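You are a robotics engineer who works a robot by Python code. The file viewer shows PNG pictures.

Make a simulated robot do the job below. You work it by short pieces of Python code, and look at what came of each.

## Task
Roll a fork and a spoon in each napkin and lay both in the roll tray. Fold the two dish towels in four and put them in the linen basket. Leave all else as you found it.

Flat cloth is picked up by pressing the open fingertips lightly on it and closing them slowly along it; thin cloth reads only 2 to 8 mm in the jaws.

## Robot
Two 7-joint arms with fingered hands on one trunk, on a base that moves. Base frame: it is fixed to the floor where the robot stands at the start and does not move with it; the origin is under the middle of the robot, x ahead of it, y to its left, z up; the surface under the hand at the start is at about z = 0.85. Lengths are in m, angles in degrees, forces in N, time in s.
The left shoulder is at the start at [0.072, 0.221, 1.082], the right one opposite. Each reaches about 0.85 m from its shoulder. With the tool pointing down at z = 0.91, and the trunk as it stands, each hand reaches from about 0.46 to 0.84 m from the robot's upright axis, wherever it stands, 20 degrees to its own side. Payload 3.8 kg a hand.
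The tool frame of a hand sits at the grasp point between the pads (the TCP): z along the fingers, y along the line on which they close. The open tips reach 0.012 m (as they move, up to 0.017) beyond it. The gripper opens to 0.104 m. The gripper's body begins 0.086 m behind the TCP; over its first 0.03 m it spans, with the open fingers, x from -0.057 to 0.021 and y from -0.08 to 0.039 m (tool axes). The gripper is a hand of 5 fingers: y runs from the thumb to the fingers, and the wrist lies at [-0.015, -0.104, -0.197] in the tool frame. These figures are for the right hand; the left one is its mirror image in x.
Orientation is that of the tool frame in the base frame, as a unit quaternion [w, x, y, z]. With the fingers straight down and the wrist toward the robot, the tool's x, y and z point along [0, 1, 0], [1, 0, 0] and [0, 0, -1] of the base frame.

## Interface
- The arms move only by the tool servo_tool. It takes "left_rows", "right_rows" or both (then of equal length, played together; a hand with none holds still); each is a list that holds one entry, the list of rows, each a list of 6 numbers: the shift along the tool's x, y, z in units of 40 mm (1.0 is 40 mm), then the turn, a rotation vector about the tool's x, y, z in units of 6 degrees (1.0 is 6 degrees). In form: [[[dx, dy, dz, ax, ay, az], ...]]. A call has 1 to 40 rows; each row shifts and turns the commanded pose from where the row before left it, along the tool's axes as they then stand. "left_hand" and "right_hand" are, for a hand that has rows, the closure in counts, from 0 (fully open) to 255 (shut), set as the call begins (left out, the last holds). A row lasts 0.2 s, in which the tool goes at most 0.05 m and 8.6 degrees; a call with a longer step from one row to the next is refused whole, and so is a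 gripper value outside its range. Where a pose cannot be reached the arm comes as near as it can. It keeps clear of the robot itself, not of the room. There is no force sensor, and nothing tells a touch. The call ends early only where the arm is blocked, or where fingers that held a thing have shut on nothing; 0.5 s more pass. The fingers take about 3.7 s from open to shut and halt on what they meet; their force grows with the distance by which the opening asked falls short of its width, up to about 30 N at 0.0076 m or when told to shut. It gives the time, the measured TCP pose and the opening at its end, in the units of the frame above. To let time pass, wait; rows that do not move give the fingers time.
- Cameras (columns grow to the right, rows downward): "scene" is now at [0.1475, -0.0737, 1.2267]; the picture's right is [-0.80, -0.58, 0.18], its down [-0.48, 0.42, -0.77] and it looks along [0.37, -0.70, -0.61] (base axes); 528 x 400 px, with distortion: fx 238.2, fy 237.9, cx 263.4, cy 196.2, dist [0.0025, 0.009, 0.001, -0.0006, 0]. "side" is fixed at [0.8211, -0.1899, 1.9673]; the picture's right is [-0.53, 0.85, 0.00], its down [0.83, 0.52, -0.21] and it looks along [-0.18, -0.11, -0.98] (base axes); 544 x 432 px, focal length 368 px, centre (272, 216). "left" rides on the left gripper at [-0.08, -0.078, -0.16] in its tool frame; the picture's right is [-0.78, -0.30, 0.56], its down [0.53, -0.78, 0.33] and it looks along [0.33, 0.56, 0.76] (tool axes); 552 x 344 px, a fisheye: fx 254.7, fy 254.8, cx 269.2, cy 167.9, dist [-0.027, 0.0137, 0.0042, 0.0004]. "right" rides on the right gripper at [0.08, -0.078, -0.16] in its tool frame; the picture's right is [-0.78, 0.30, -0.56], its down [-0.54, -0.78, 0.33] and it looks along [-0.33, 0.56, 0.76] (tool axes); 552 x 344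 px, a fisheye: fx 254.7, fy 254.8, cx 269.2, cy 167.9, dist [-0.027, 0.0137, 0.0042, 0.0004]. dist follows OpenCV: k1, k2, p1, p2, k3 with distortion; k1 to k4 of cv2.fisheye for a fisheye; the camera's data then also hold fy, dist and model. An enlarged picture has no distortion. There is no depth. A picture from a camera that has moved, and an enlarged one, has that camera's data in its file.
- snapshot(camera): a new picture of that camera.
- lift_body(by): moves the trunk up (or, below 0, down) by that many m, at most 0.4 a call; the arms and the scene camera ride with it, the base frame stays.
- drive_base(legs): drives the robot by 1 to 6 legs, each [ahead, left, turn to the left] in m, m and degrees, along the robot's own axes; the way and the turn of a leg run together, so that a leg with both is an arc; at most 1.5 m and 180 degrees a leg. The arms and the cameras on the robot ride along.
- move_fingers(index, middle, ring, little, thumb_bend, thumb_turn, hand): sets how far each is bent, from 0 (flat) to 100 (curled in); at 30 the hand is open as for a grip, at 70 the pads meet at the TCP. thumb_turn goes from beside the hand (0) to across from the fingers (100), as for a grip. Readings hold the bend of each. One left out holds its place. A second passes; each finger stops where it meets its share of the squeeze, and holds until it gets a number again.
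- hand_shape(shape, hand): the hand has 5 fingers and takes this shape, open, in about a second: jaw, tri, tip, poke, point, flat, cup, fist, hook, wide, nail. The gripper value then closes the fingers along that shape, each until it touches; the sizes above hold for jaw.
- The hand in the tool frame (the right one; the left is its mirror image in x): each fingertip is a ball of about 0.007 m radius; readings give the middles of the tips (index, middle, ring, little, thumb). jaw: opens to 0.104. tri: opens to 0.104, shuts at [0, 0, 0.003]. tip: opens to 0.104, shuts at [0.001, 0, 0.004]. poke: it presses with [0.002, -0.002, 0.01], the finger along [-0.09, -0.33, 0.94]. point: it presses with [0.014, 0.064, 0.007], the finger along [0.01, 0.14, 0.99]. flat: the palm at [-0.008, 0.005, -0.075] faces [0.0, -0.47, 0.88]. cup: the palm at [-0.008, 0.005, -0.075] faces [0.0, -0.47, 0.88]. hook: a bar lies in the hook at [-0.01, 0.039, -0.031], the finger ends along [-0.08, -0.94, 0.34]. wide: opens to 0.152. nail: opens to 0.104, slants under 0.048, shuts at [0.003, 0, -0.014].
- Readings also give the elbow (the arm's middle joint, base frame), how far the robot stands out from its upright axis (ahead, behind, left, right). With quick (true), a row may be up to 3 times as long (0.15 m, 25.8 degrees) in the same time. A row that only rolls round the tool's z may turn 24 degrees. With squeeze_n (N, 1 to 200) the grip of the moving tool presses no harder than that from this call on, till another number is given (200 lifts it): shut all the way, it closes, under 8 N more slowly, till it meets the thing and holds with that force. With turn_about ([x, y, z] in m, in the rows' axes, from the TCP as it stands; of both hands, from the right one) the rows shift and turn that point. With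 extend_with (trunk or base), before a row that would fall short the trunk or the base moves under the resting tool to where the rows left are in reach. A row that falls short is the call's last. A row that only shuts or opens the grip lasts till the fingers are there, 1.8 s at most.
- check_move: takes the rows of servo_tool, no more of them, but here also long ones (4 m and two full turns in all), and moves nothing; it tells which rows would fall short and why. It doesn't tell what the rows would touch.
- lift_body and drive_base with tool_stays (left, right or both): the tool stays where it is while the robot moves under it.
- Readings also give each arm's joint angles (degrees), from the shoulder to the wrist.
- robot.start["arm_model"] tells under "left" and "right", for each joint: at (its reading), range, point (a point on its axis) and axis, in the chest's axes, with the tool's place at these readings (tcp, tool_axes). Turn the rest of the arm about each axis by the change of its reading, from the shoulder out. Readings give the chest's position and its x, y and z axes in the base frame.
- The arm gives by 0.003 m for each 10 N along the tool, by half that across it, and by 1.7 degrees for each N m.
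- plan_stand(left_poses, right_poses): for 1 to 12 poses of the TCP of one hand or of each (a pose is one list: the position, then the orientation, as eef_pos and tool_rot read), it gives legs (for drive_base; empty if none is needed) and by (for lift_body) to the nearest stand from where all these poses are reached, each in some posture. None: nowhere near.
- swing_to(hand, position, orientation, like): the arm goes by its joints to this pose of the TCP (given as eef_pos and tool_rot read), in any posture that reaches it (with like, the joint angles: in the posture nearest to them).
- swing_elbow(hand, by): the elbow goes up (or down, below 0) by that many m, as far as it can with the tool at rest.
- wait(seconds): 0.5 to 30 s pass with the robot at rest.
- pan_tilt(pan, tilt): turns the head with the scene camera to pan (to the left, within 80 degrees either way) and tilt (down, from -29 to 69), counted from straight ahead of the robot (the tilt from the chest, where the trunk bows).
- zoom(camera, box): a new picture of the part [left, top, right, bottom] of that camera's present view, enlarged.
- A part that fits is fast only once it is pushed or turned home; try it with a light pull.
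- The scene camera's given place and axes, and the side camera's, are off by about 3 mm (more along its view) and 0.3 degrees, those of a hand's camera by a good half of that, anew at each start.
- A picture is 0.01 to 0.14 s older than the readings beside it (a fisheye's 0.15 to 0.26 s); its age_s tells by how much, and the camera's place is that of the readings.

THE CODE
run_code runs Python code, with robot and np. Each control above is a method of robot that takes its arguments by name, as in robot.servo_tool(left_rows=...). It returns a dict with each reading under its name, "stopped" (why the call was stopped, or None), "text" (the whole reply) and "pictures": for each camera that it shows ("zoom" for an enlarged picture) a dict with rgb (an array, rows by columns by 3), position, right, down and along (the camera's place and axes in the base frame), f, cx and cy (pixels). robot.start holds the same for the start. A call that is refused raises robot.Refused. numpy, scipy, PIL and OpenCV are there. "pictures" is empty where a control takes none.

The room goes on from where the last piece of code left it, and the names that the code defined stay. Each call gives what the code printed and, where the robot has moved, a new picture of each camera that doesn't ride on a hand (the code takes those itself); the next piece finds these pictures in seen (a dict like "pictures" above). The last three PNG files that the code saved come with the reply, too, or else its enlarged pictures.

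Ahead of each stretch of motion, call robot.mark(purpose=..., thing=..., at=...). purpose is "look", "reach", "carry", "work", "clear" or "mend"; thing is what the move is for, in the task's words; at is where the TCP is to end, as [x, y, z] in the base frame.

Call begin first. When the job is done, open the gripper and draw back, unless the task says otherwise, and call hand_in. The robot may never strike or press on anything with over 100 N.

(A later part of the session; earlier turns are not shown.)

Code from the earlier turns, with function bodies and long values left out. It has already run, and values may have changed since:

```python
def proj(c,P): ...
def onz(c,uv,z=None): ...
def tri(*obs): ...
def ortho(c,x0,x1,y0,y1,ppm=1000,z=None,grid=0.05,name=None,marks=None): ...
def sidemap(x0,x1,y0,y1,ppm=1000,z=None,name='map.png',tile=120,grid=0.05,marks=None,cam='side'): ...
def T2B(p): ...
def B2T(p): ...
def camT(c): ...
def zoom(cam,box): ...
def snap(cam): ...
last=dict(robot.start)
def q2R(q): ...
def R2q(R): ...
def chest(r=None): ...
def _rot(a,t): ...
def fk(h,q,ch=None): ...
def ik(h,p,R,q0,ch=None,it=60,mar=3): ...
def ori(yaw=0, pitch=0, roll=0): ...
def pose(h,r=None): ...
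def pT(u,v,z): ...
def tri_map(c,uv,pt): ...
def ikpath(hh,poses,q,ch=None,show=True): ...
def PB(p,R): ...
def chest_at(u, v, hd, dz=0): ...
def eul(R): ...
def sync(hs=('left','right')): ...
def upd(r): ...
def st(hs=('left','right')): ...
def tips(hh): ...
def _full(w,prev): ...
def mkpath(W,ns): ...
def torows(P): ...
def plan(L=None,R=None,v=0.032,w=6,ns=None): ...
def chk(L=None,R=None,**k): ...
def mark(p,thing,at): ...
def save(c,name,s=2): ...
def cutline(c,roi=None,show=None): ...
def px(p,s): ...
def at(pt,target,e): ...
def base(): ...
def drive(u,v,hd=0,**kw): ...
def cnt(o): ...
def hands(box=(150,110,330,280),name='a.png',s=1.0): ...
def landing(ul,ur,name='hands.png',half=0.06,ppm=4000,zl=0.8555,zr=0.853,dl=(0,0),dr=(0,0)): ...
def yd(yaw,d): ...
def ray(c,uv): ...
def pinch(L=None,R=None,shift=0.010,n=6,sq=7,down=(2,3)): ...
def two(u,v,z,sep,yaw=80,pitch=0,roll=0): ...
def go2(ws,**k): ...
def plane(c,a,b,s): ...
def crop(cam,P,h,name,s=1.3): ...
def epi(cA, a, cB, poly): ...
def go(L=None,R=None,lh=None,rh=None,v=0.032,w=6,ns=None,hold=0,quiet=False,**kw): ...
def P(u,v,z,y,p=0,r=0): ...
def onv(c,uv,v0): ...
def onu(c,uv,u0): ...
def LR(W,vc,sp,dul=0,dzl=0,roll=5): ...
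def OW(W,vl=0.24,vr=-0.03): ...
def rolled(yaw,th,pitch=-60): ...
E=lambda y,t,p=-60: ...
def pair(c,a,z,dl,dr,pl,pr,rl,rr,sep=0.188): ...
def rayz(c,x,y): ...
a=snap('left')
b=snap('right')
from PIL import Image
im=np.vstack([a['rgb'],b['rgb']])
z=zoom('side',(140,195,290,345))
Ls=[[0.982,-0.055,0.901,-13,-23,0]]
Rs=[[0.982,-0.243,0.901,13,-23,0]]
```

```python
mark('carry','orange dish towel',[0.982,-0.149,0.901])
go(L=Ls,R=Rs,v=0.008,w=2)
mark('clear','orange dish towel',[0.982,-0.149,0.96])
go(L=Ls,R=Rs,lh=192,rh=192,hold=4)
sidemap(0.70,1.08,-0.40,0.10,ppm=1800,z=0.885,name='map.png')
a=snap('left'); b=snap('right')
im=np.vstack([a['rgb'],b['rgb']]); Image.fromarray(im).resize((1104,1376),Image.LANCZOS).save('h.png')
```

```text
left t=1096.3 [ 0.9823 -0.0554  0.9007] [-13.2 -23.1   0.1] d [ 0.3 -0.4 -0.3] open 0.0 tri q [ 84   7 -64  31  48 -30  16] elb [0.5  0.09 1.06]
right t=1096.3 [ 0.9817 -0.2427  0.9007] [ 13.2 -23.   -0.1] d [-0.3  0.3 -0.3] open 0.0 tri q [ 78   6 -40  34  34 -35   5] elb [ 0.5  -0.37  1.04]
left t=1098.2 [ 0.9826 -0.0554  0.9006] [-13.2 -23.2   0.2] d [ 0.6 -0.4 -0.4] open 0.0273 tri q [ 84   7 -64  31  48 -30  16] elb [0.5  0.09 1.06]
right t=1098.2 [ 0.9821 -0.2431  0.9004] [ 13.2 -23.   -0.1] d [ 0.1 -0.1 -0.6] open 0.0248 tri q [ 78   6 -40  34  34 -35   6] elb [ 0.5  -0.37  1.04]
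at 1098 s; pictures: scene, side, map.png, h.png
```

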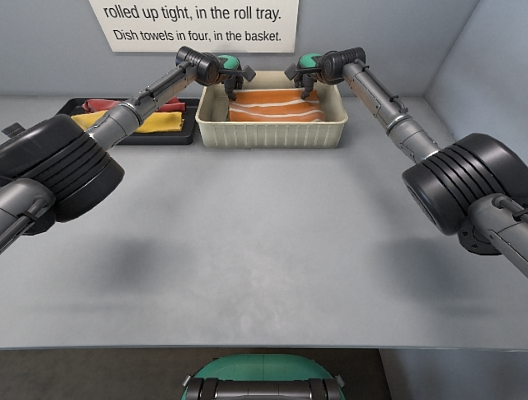

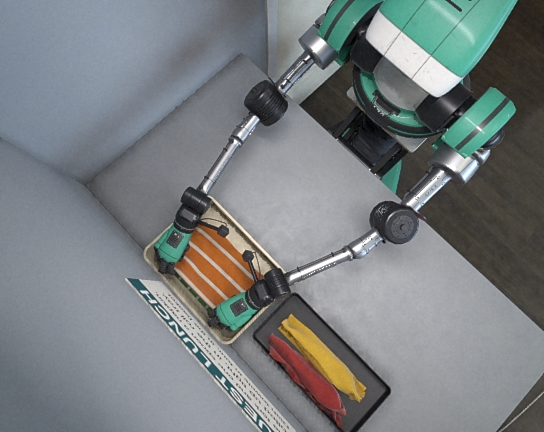

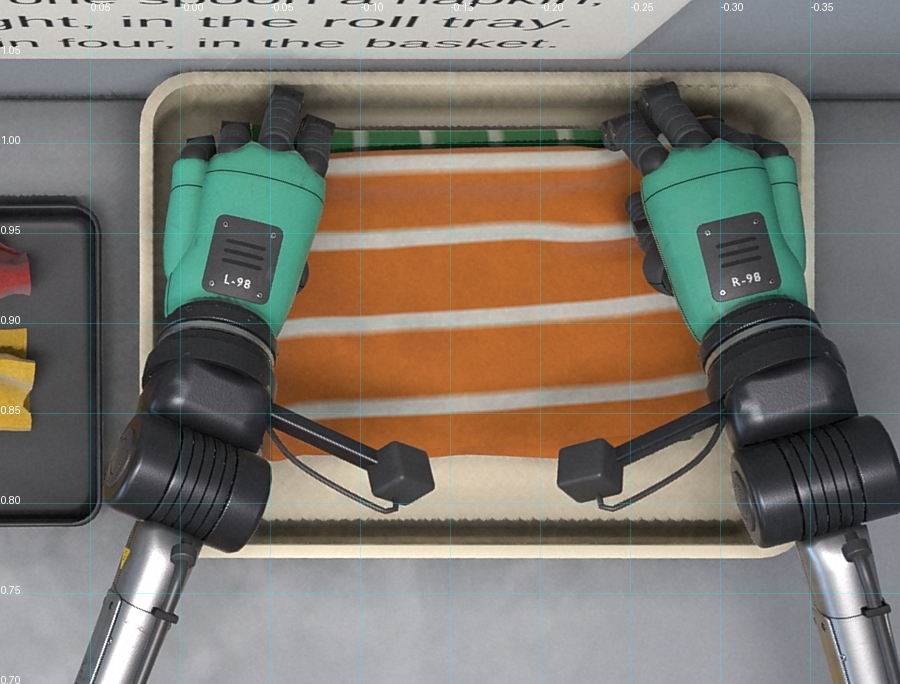

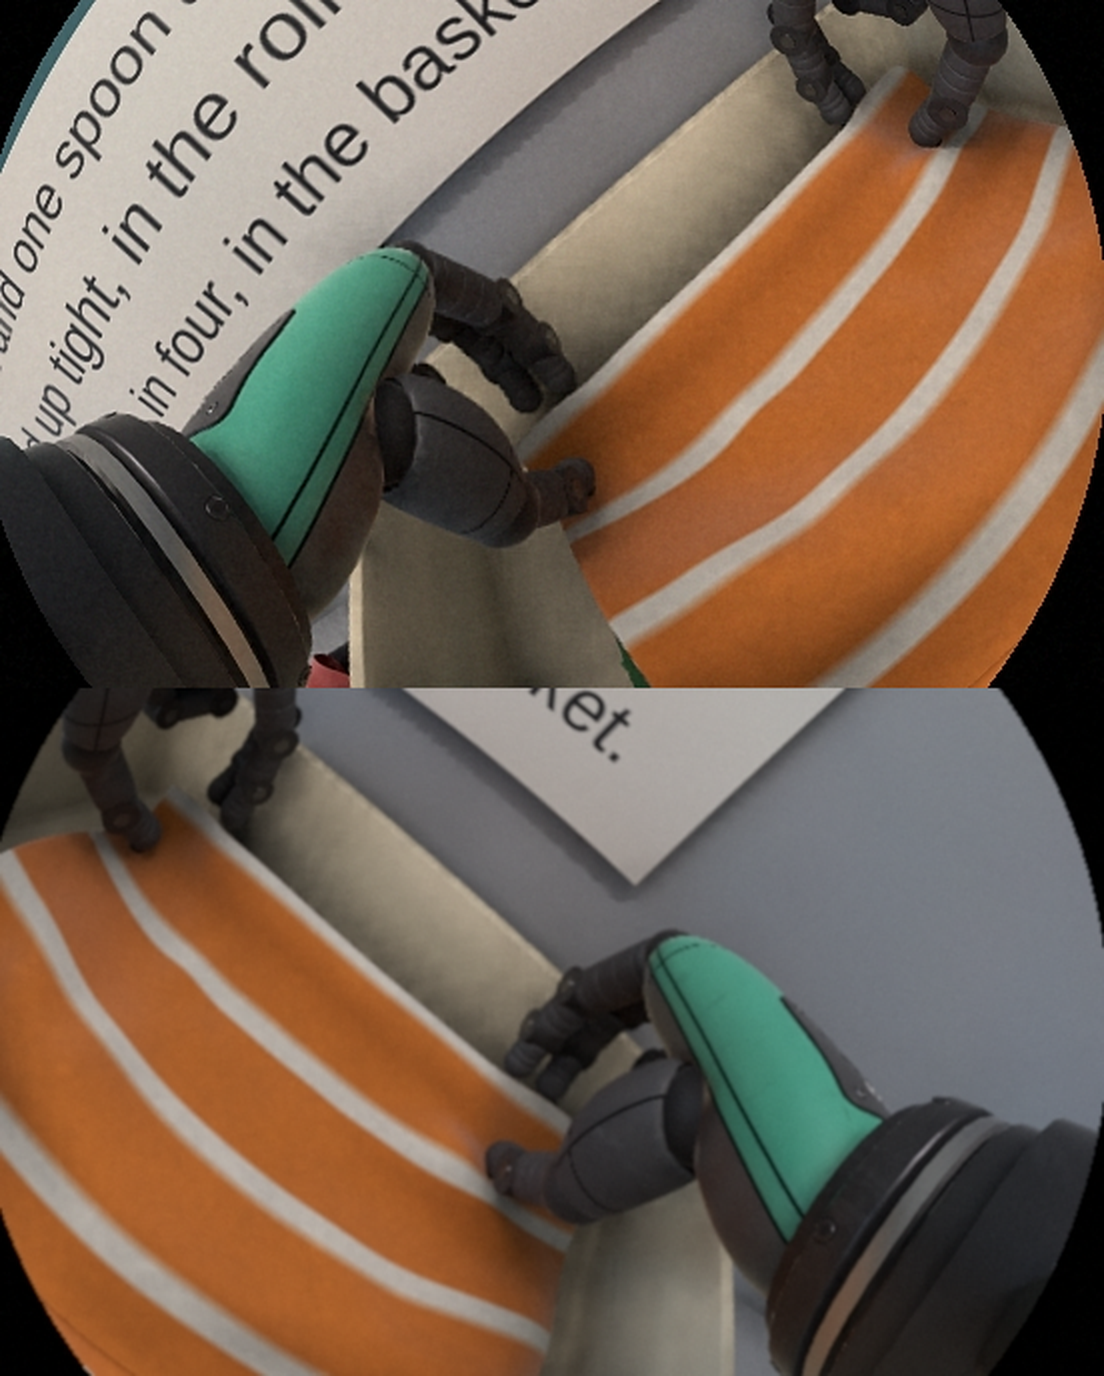

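```python
mark('clear','orange dish towel',[0.66,-0.149,1.05])
L1=[[0.980,-0.055,0.94,-13,-24,0],[0.94,-0.05,0.995,-13,-22,0]]
R1=[[0.980,-0.243,0.94,13,-24,0],[0.94,-0.245,0.995,13,-22,0]]
L2=[[0.82,-0.02,1.045,-10,-16,0],[0.68,0.02,1.055,-8,-10,0]]
R2=[[0.82,-0.25,1.045,13,-16,0],[0.68,-0.255,1.055,13,-10,0]]
chk(L=L1+L2,R=R1+R2)
_=ikpath('right',[P(*l) for l in R1+R2],np.array(last['right_joint angles']))
```

```text
rows 14
every row is in reach
left fingertips at the last pose, as now bent (base frame): [[0.682, -0.154, 1.054], [0.688, -0.138, 1.054], [0.66, -0.109, 1.109], [0.662, -0.098, 1.114], [0.647, -0.131, 1.048]]
right fingertips at the last pose, as now bent (base frame): [[0.623, -0.397, 1.054], [0.623, -0.415, 1.054], [0.586, -0.431, 1.108], [0.584, -0.443, 1.115], [0.583, -0.406, 1.048]]
[ 0.98  -0.243  0.94 ] err 0.0001 worst 0.0001 [ 79.   8. -40.  41.  33. -40.   8.] elbow [ 0.5  -0.38  1.04]
[ 0.94  -0.245  0.995] err 0.0001 worst 0.0002 [ 76.  15. -39.  61.  32. -55.  15.] elbow [ 0.49 -0.42  1.03]
[ 0.82  -0.25   1.045] err 0.0000 worst 0.0000 [ 71.  26. -36.  94.  35. -80.  25.] elbow [ 0.46 -0.47  1.02]
[ 0.68  -0.255  1.055] err 0.0000 worst 0.0000 [  65.   34.  -31.  122.   42. -101.   36.] elbow [ 0.44 -0.51  1.  ]
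at 1098 s; pictures: scene, side
```

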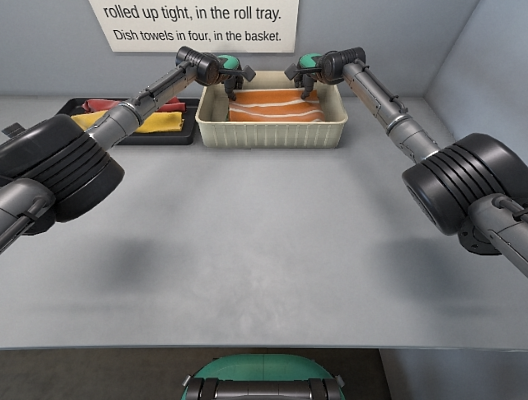

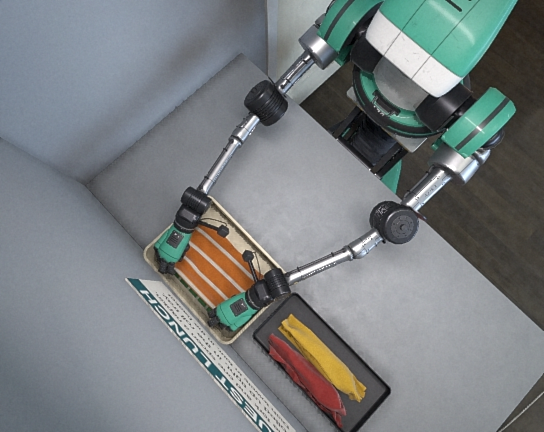

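```python
go(L=L1,R=R1,v=0.02)
a=snap('left'); b=snap('right')
im=np.vstack([a['rgb'],b['rgb']]); Image.fromarray(im).resize((1104,1376),Image.LANCZOS).save('h.png')
go(L=L2,R=R2,lh=0,rh=0,v=0.028)
sidemap(0.70,1.08,-0.40,0.10,ppm=1800,z=0.885,name='map.png')
sidemap(0.72,1.04,0.0,0.48,ppm=2000,z=0.875,name='map2.png')
```

```text
left t=1099.9 [ 0.9396 -0.0505  0.9944] [-13.  -22.2  -0.1] d [-0.4 -0.5 -0.6] open 0.0273 tri q [ 88  21 -64  60  44 -48  29] elb [0.49 0.16 1.08]
right t=1099.9 [ 0.9399 -0.2453  0.9947] [ 12.8 -22.1  -0.1] d [-0.1 -0.3 -0.3] open 0.0248 tri q [ 77  16 -41  61  32 -54  16] elb [ 0.49 -0.42  1.03]
left t=1102.7 [0.6801 0.02   1.0545] [ -8.  -10.2  -0.1] d [ 0.1 -0.  -0.5] open 0.097 tri q [ 85  57 -55 123  58 -85  51] elb [0.39 0.31 1.1 ]
right t=1102.7 [ 0.6804 -0.255   1.0549] [ 12.7 -10.    0.1] d [ 0.4  0.  -0.1] open 0.0974 tri q [  66   35  -32  122   44 -100   38] elb [ 0.44 -0.51  1.01]
at 1106 s; pictures: scene, side, h.png, map.png, map2.png
```

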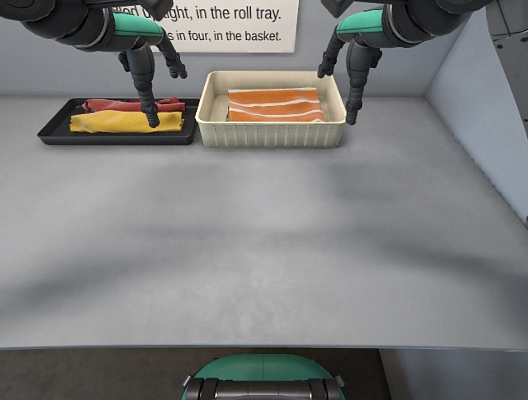

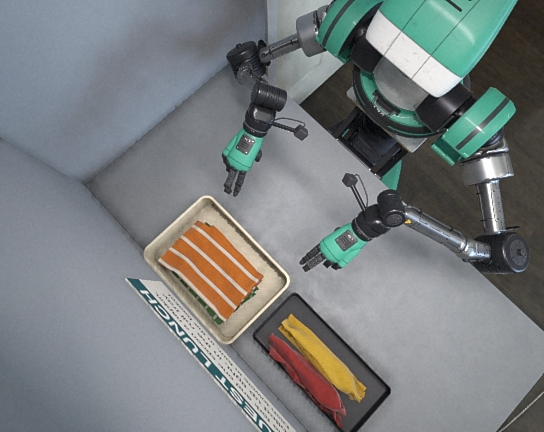

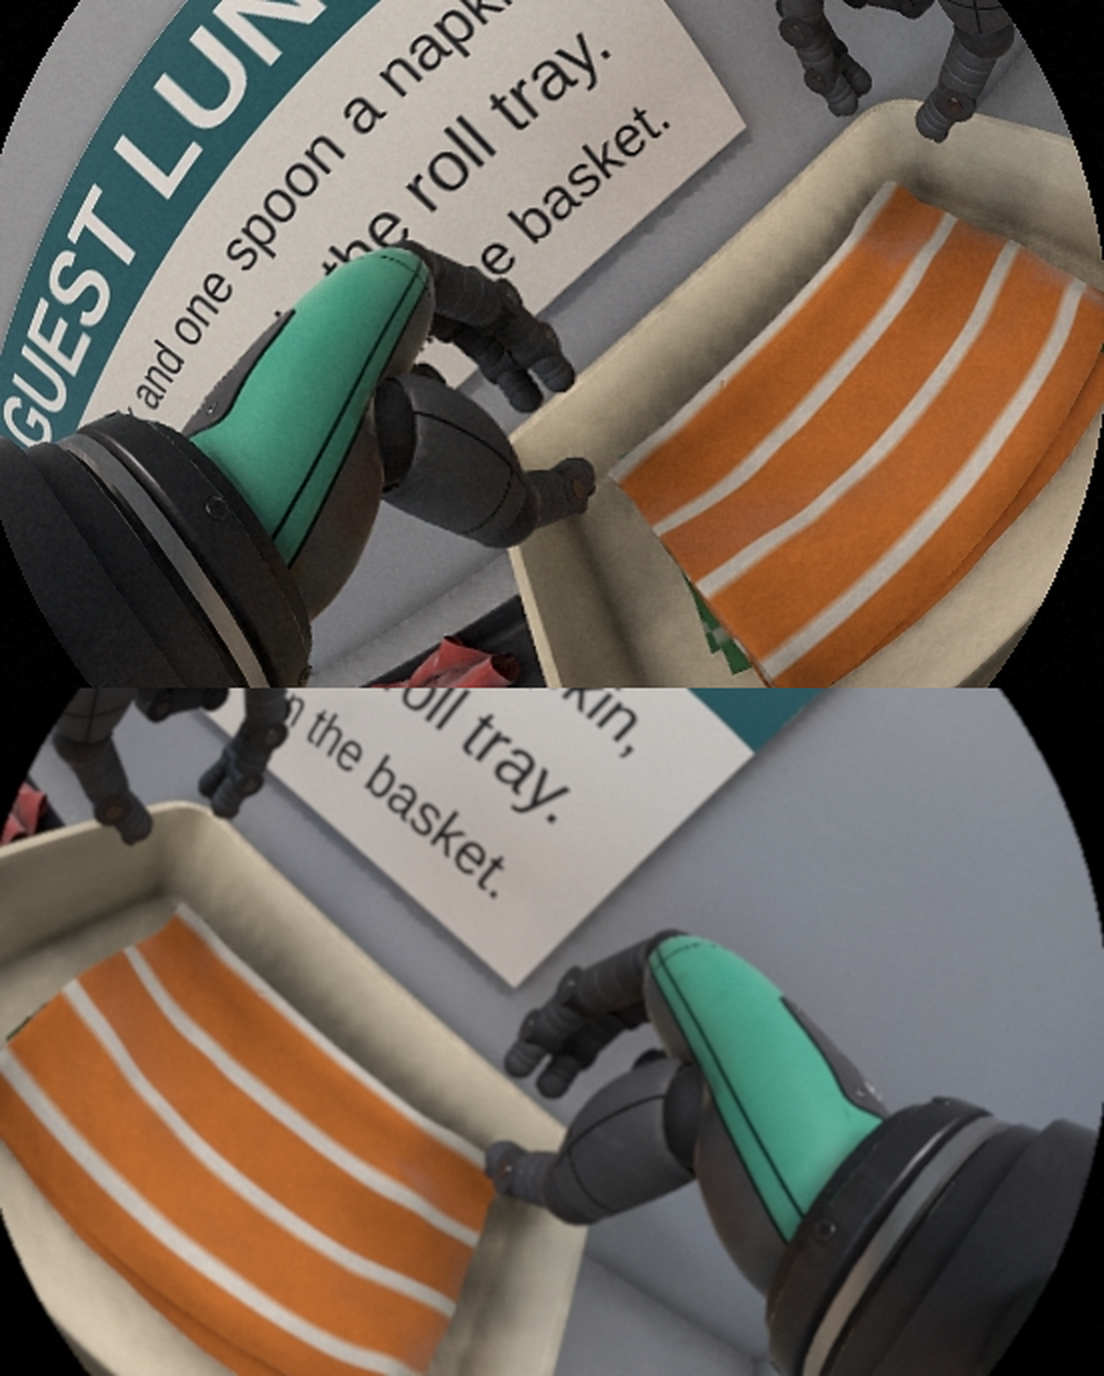

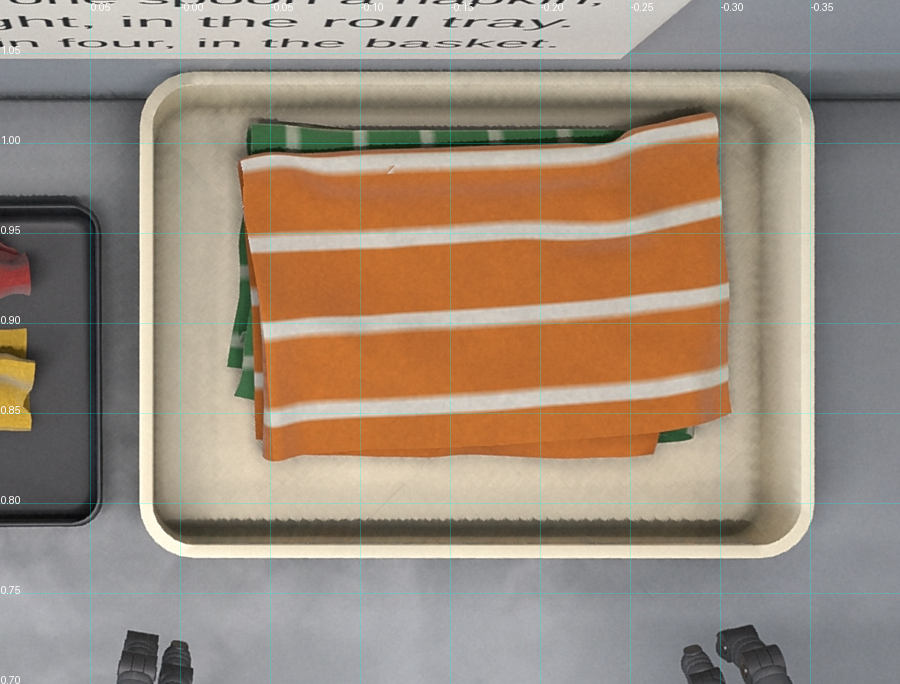

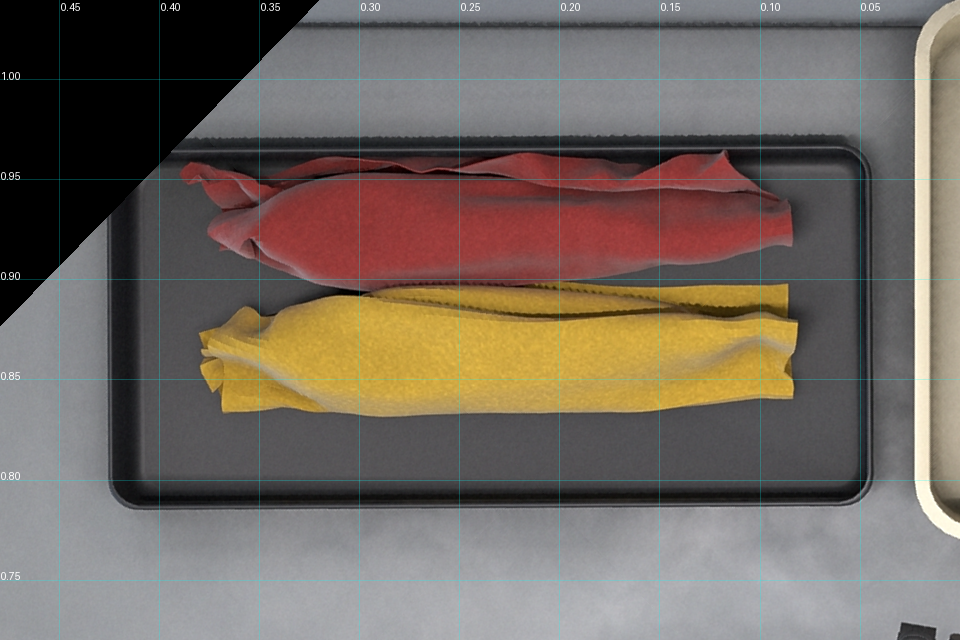

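```python
sidemap(0.79,0.93,-0.335,-0.185,ppm=6000,z=0.88,name='map.png',tile=60,grid=0.02)
b=snap('right'); a=snap('left')
im=np.vstack([a['rgb'],b['rgb']]); Image.fromarray(im).resize((1104,1376),Image.LANCZOS).save('h.png')
print(px(b,[0.84,-0.28,0.88]), px(a,[0.84,-0.28,0.88]))
```

```text
Traceback (most recent call last):
  File "code384", line 4, in <module>
    print(px(b,[0.84,-0.28,0.88]), px(a,[0.84,-0.28,0.88]))
          ~~^^^^^^^^^^^^^^^^^^^^^
  File "code28", line 2, in px
    def px(p,s): return (np.array(p)+.5)/s-.5
                         ~~~~~~~~~~~^~~
TypeError: unsupported operand type(s) for +: 'dict' and 'float'
at 1110 s; pictures: map.png, h.png
```

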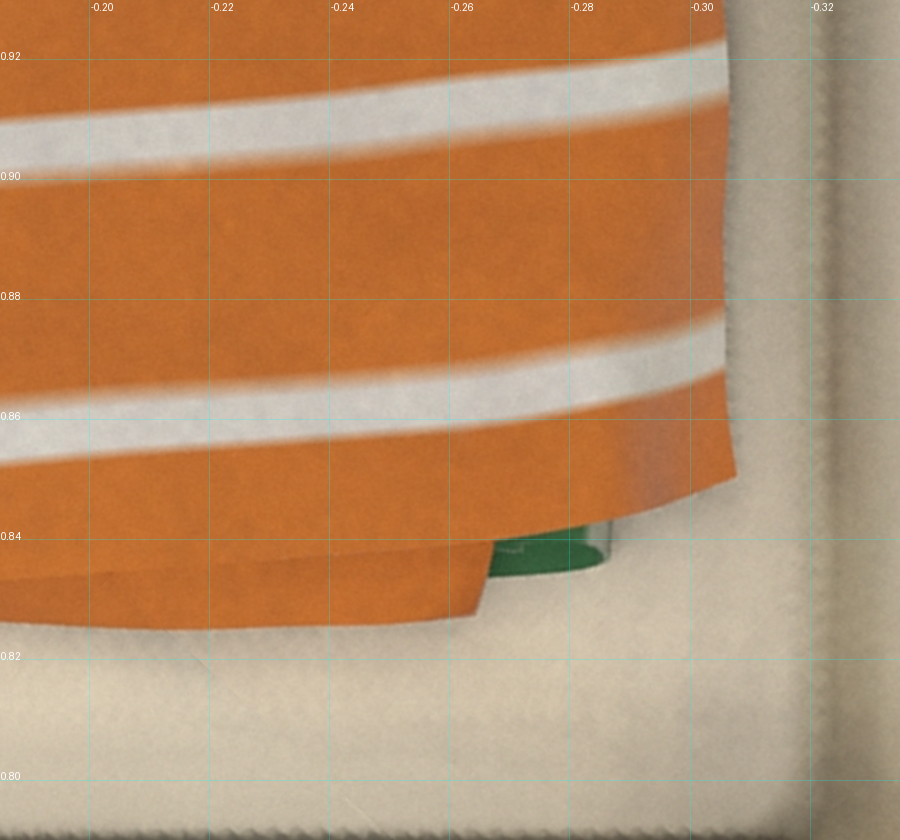

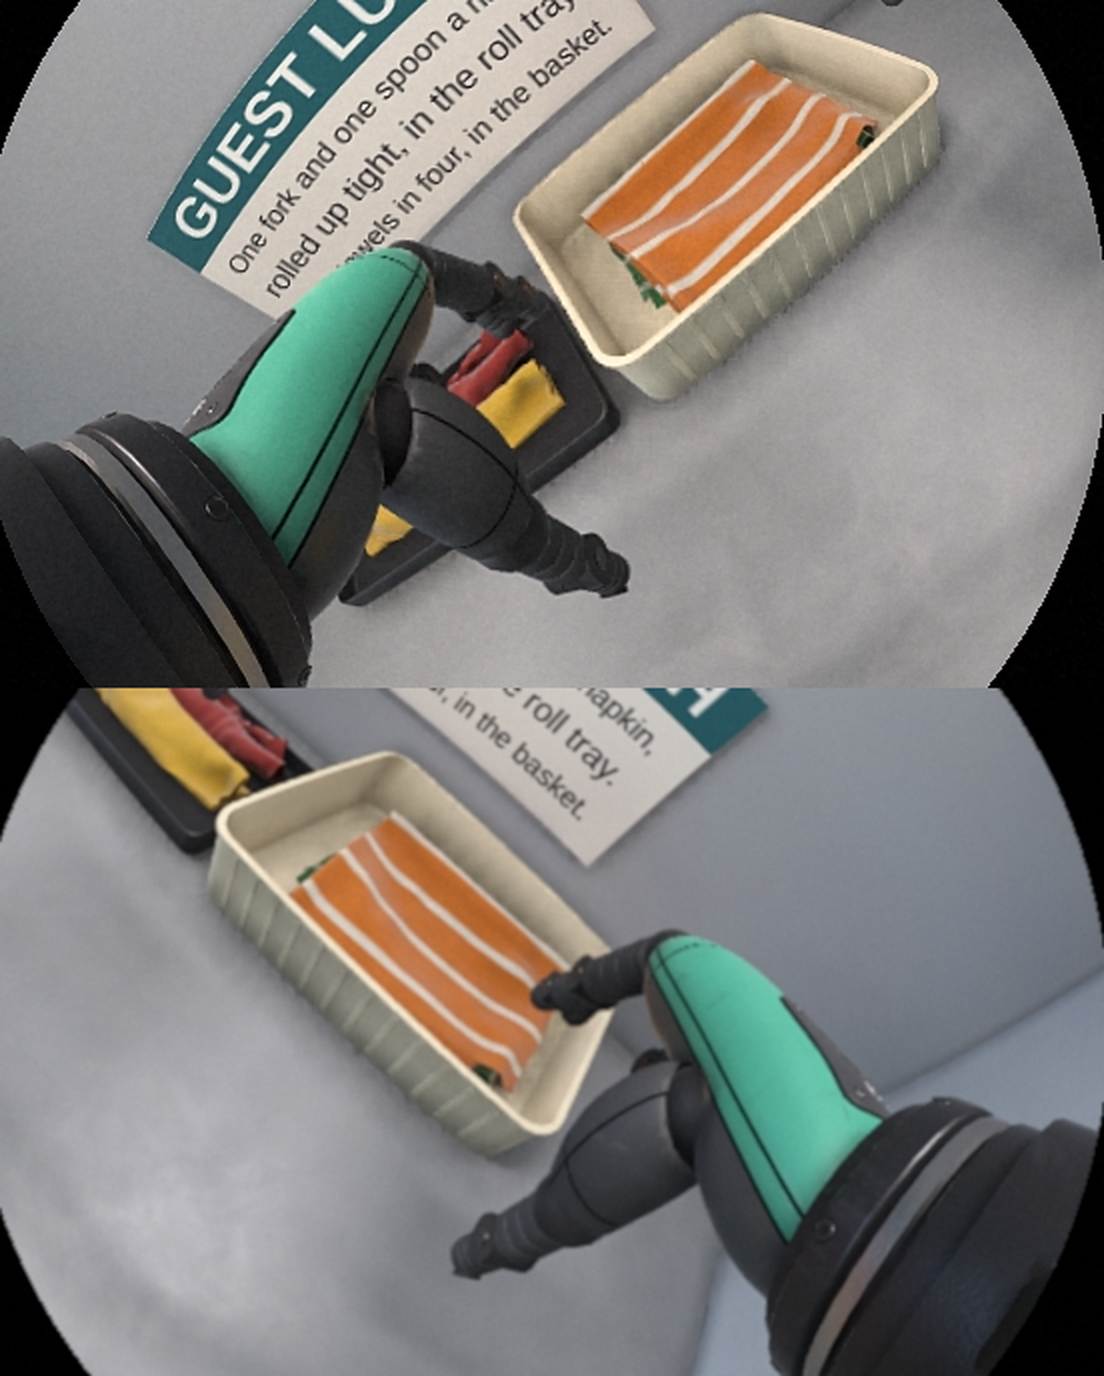

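```python
zr=zoom('right',(205,165,285,215)); save(zr,'zr.png',2)
zl=zoom('left',(385,45,465,95)); save(zl,'zl.png',2)
zs=zoom('scene',(280,95,340,140)); save(zs,'zs.png',2)
```

```text
at 1114 s; pictures: zr.png, zl.png, zs.png
```

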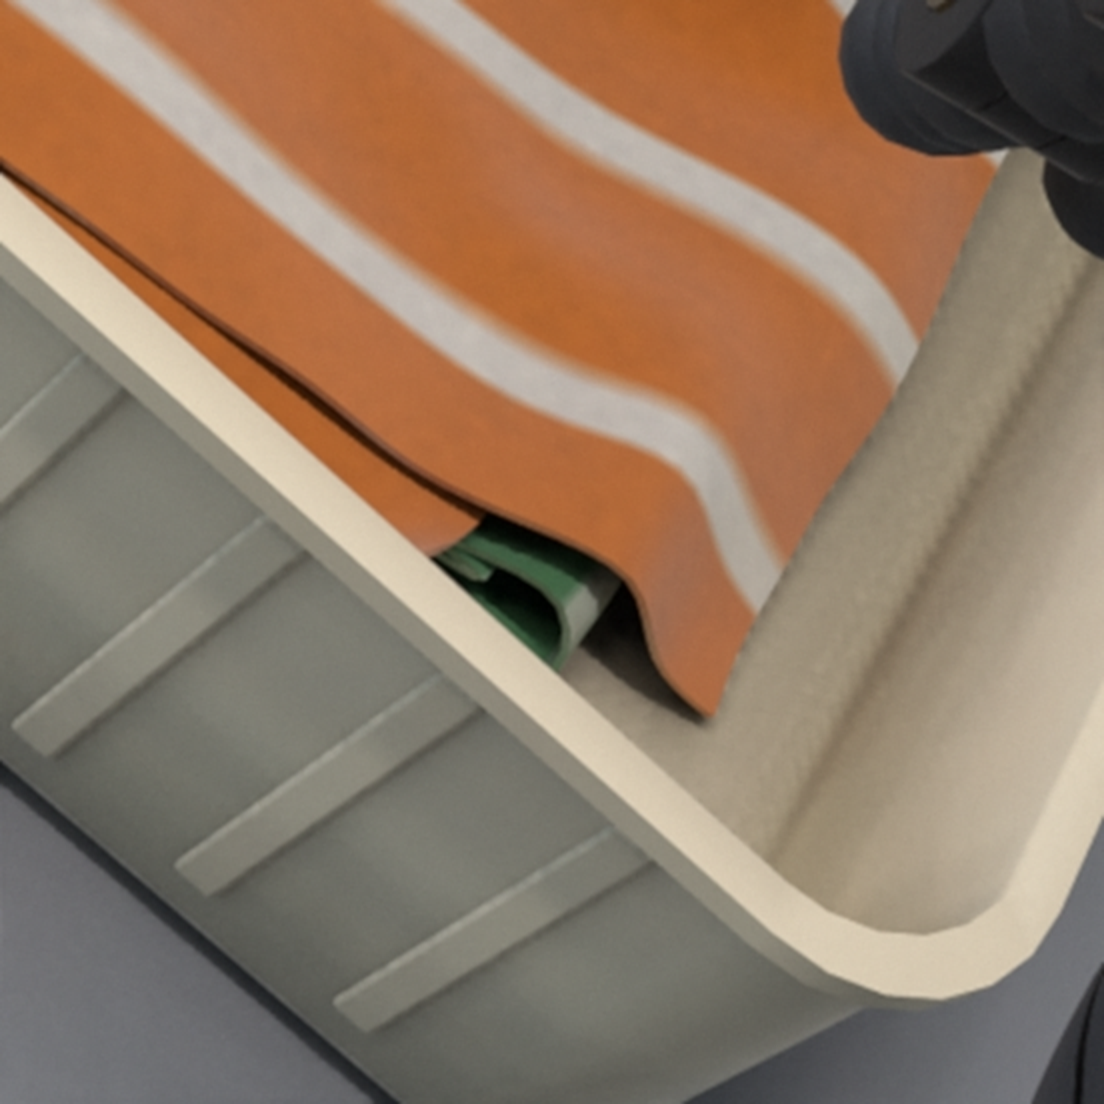

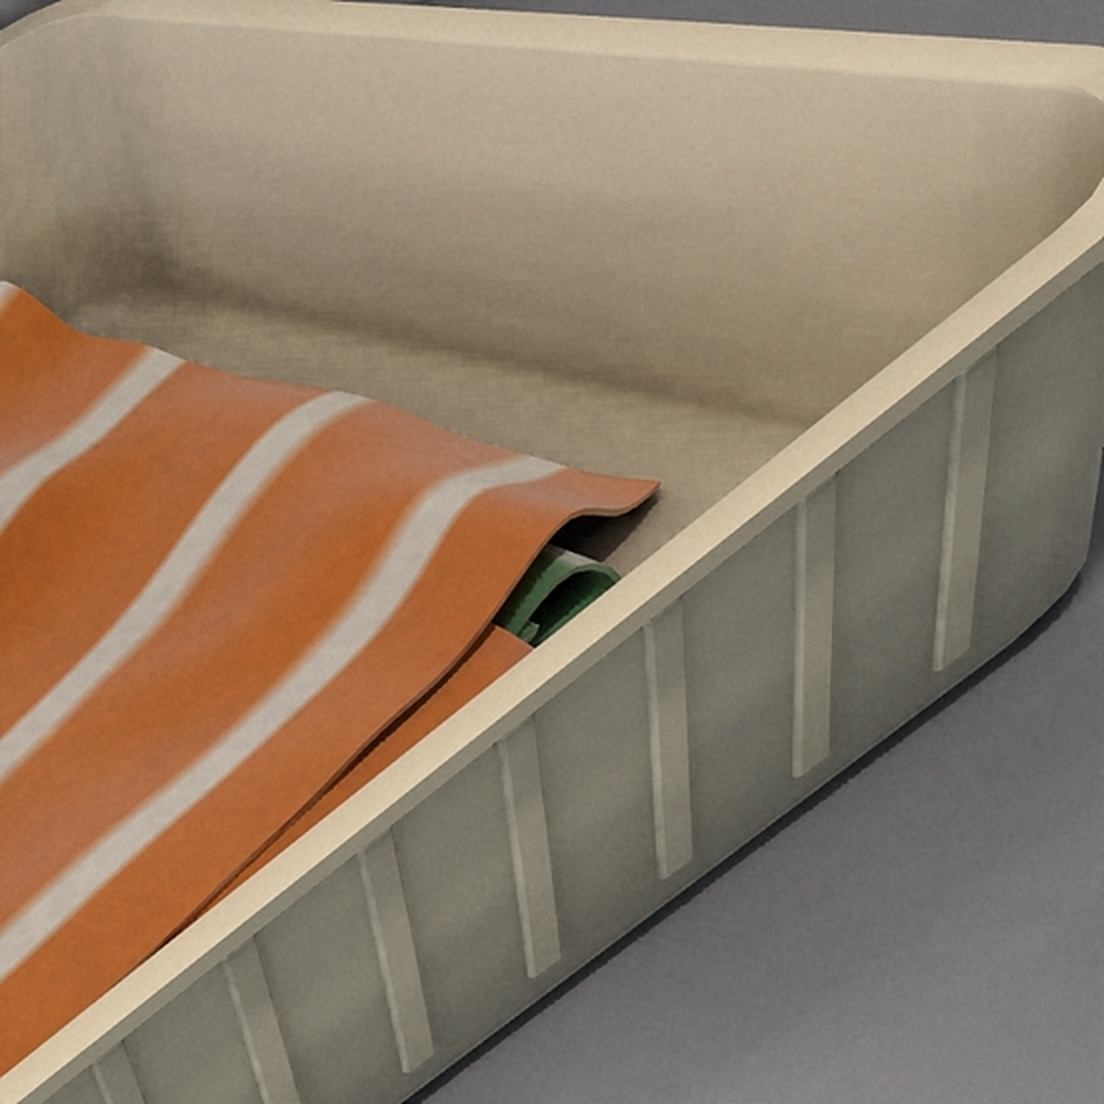

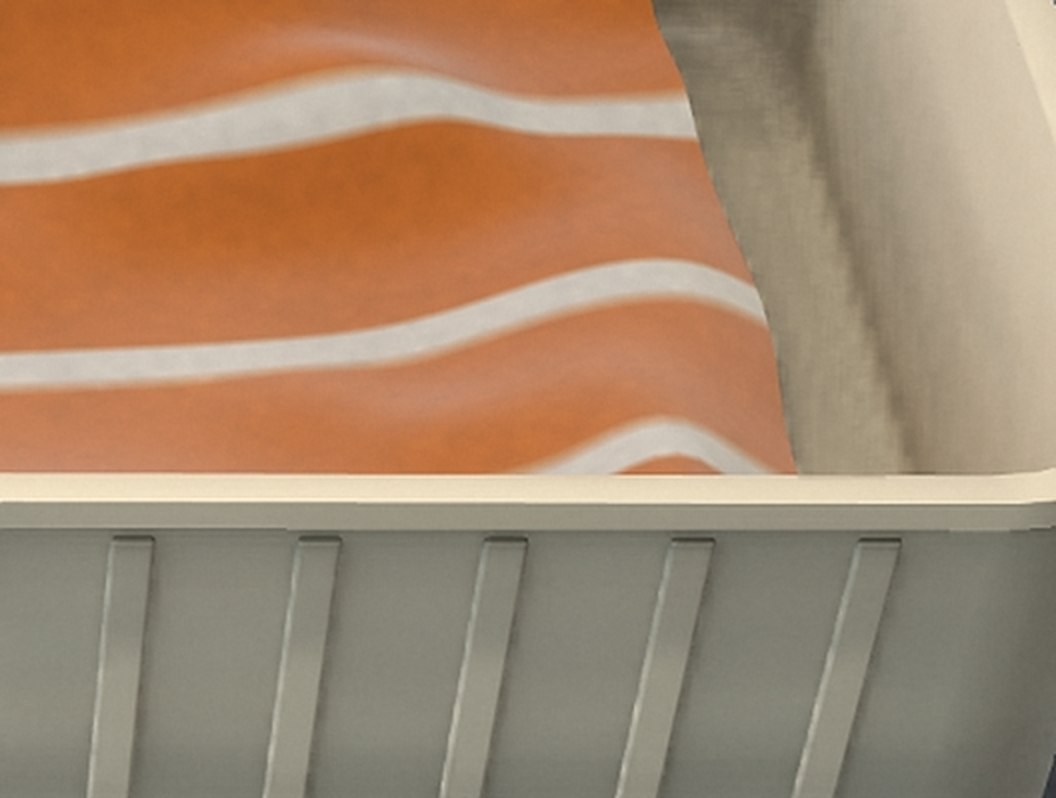

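```python
sidemap(0.80,1.03,-0.335,-0.155,ppm=4500,z=0.88,name='map.png',tile=70,grid=0.02)
zl=zoom('left',(355,20,450,85)); save(zl,'zl.png',2)
zs=zoom('scene',(220,78,335,135)); save(zs,'zs.png',2)
```

```text
at 1119 s; pictures: map.png, zl.png, zs.png
```

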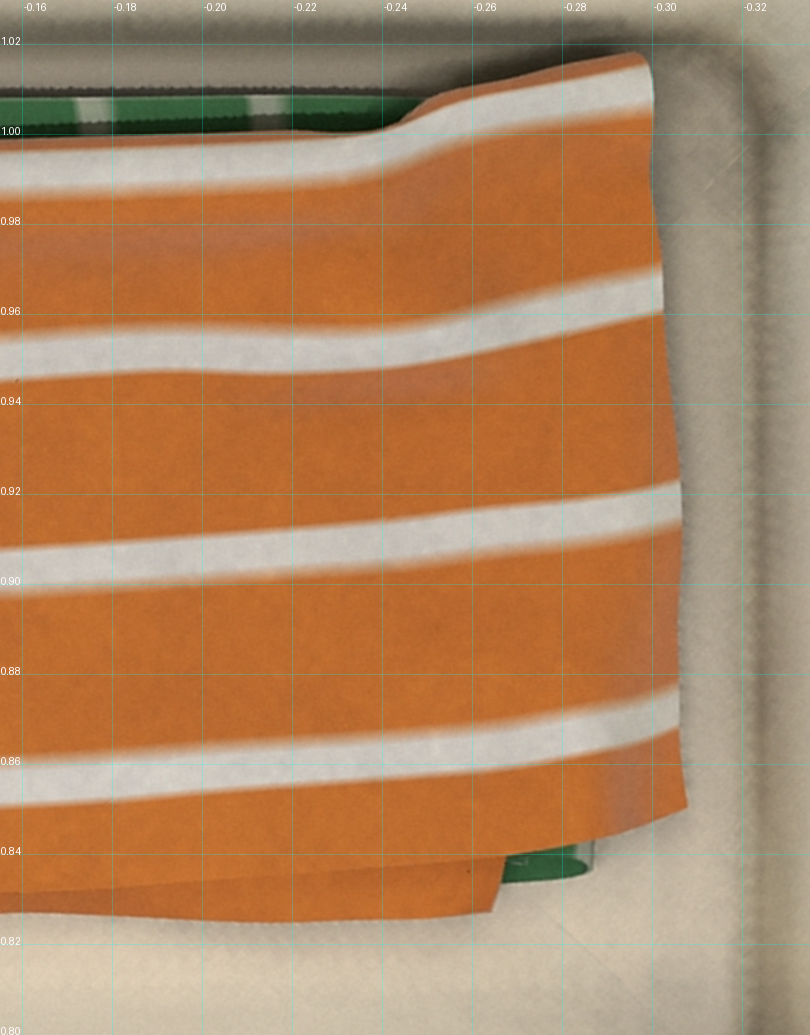

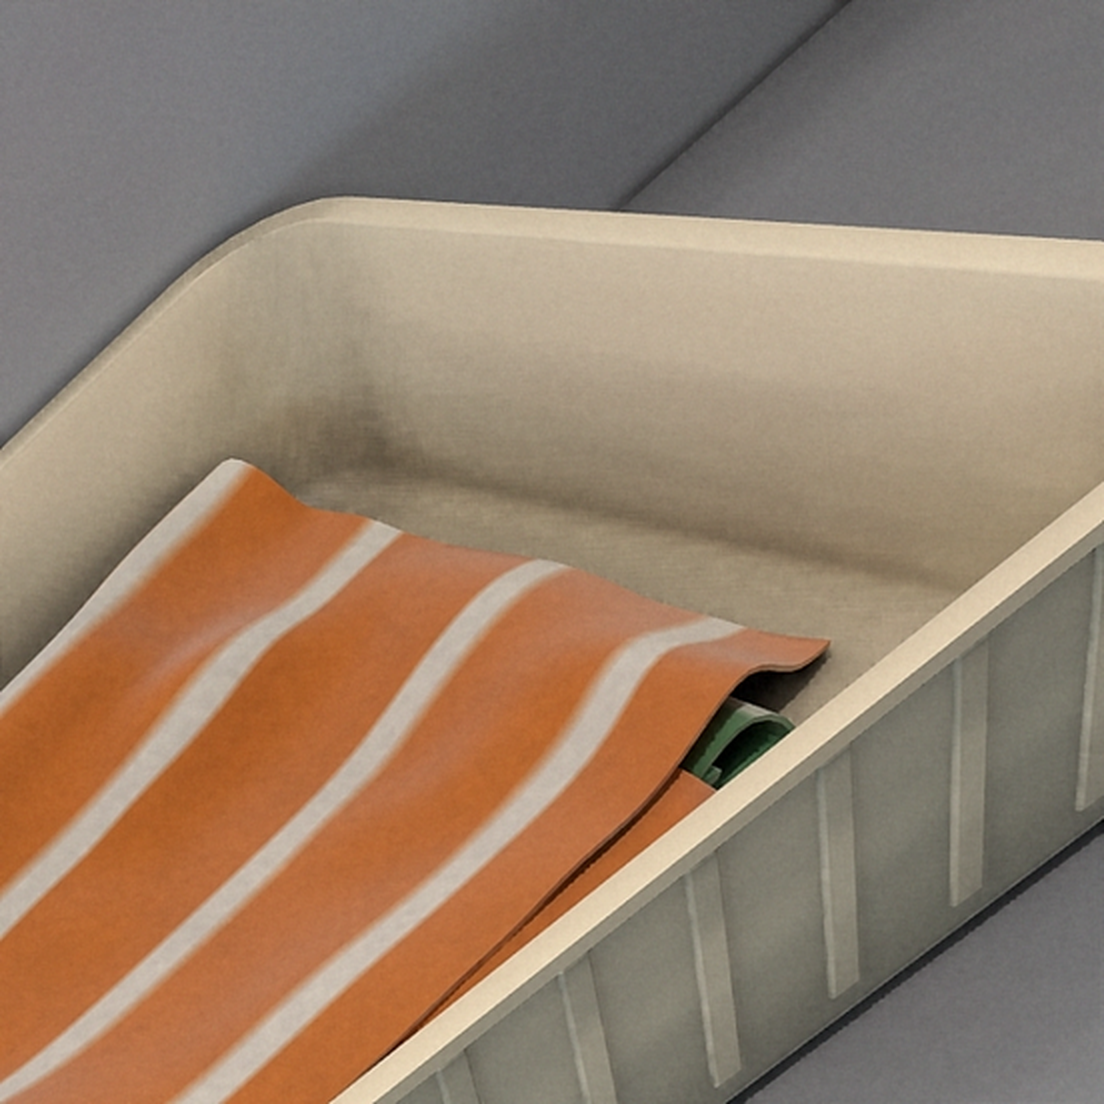

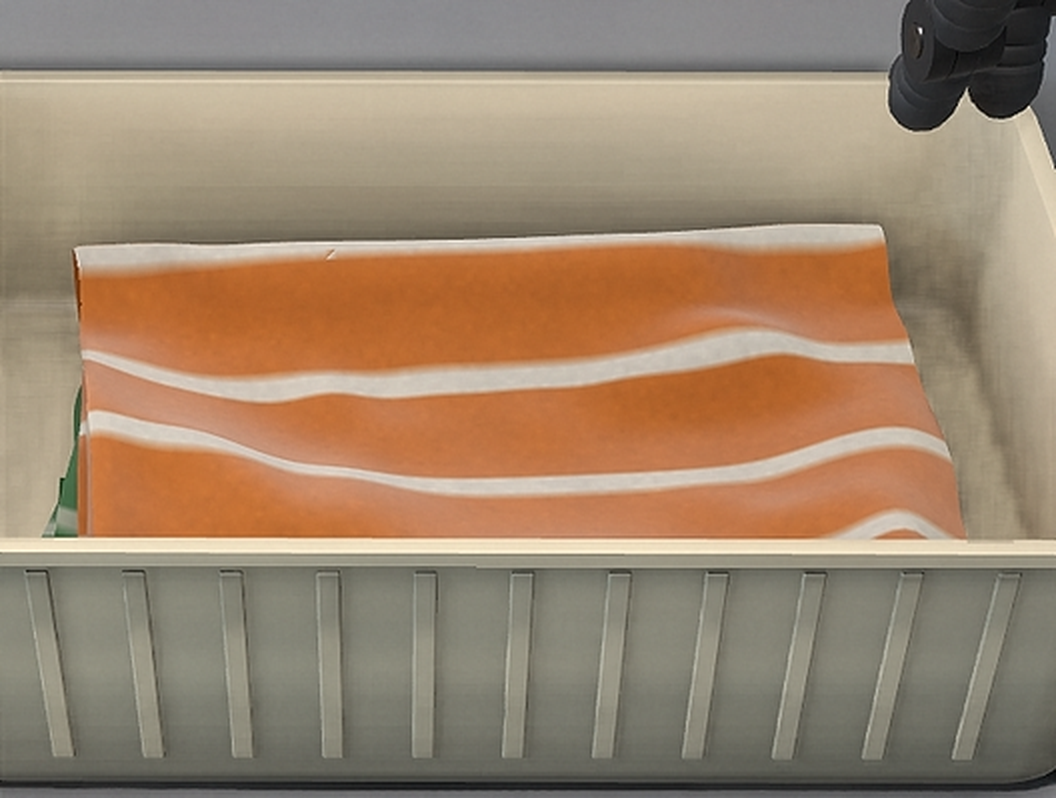

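Request:
hand_in()

```text
Handed in.
```

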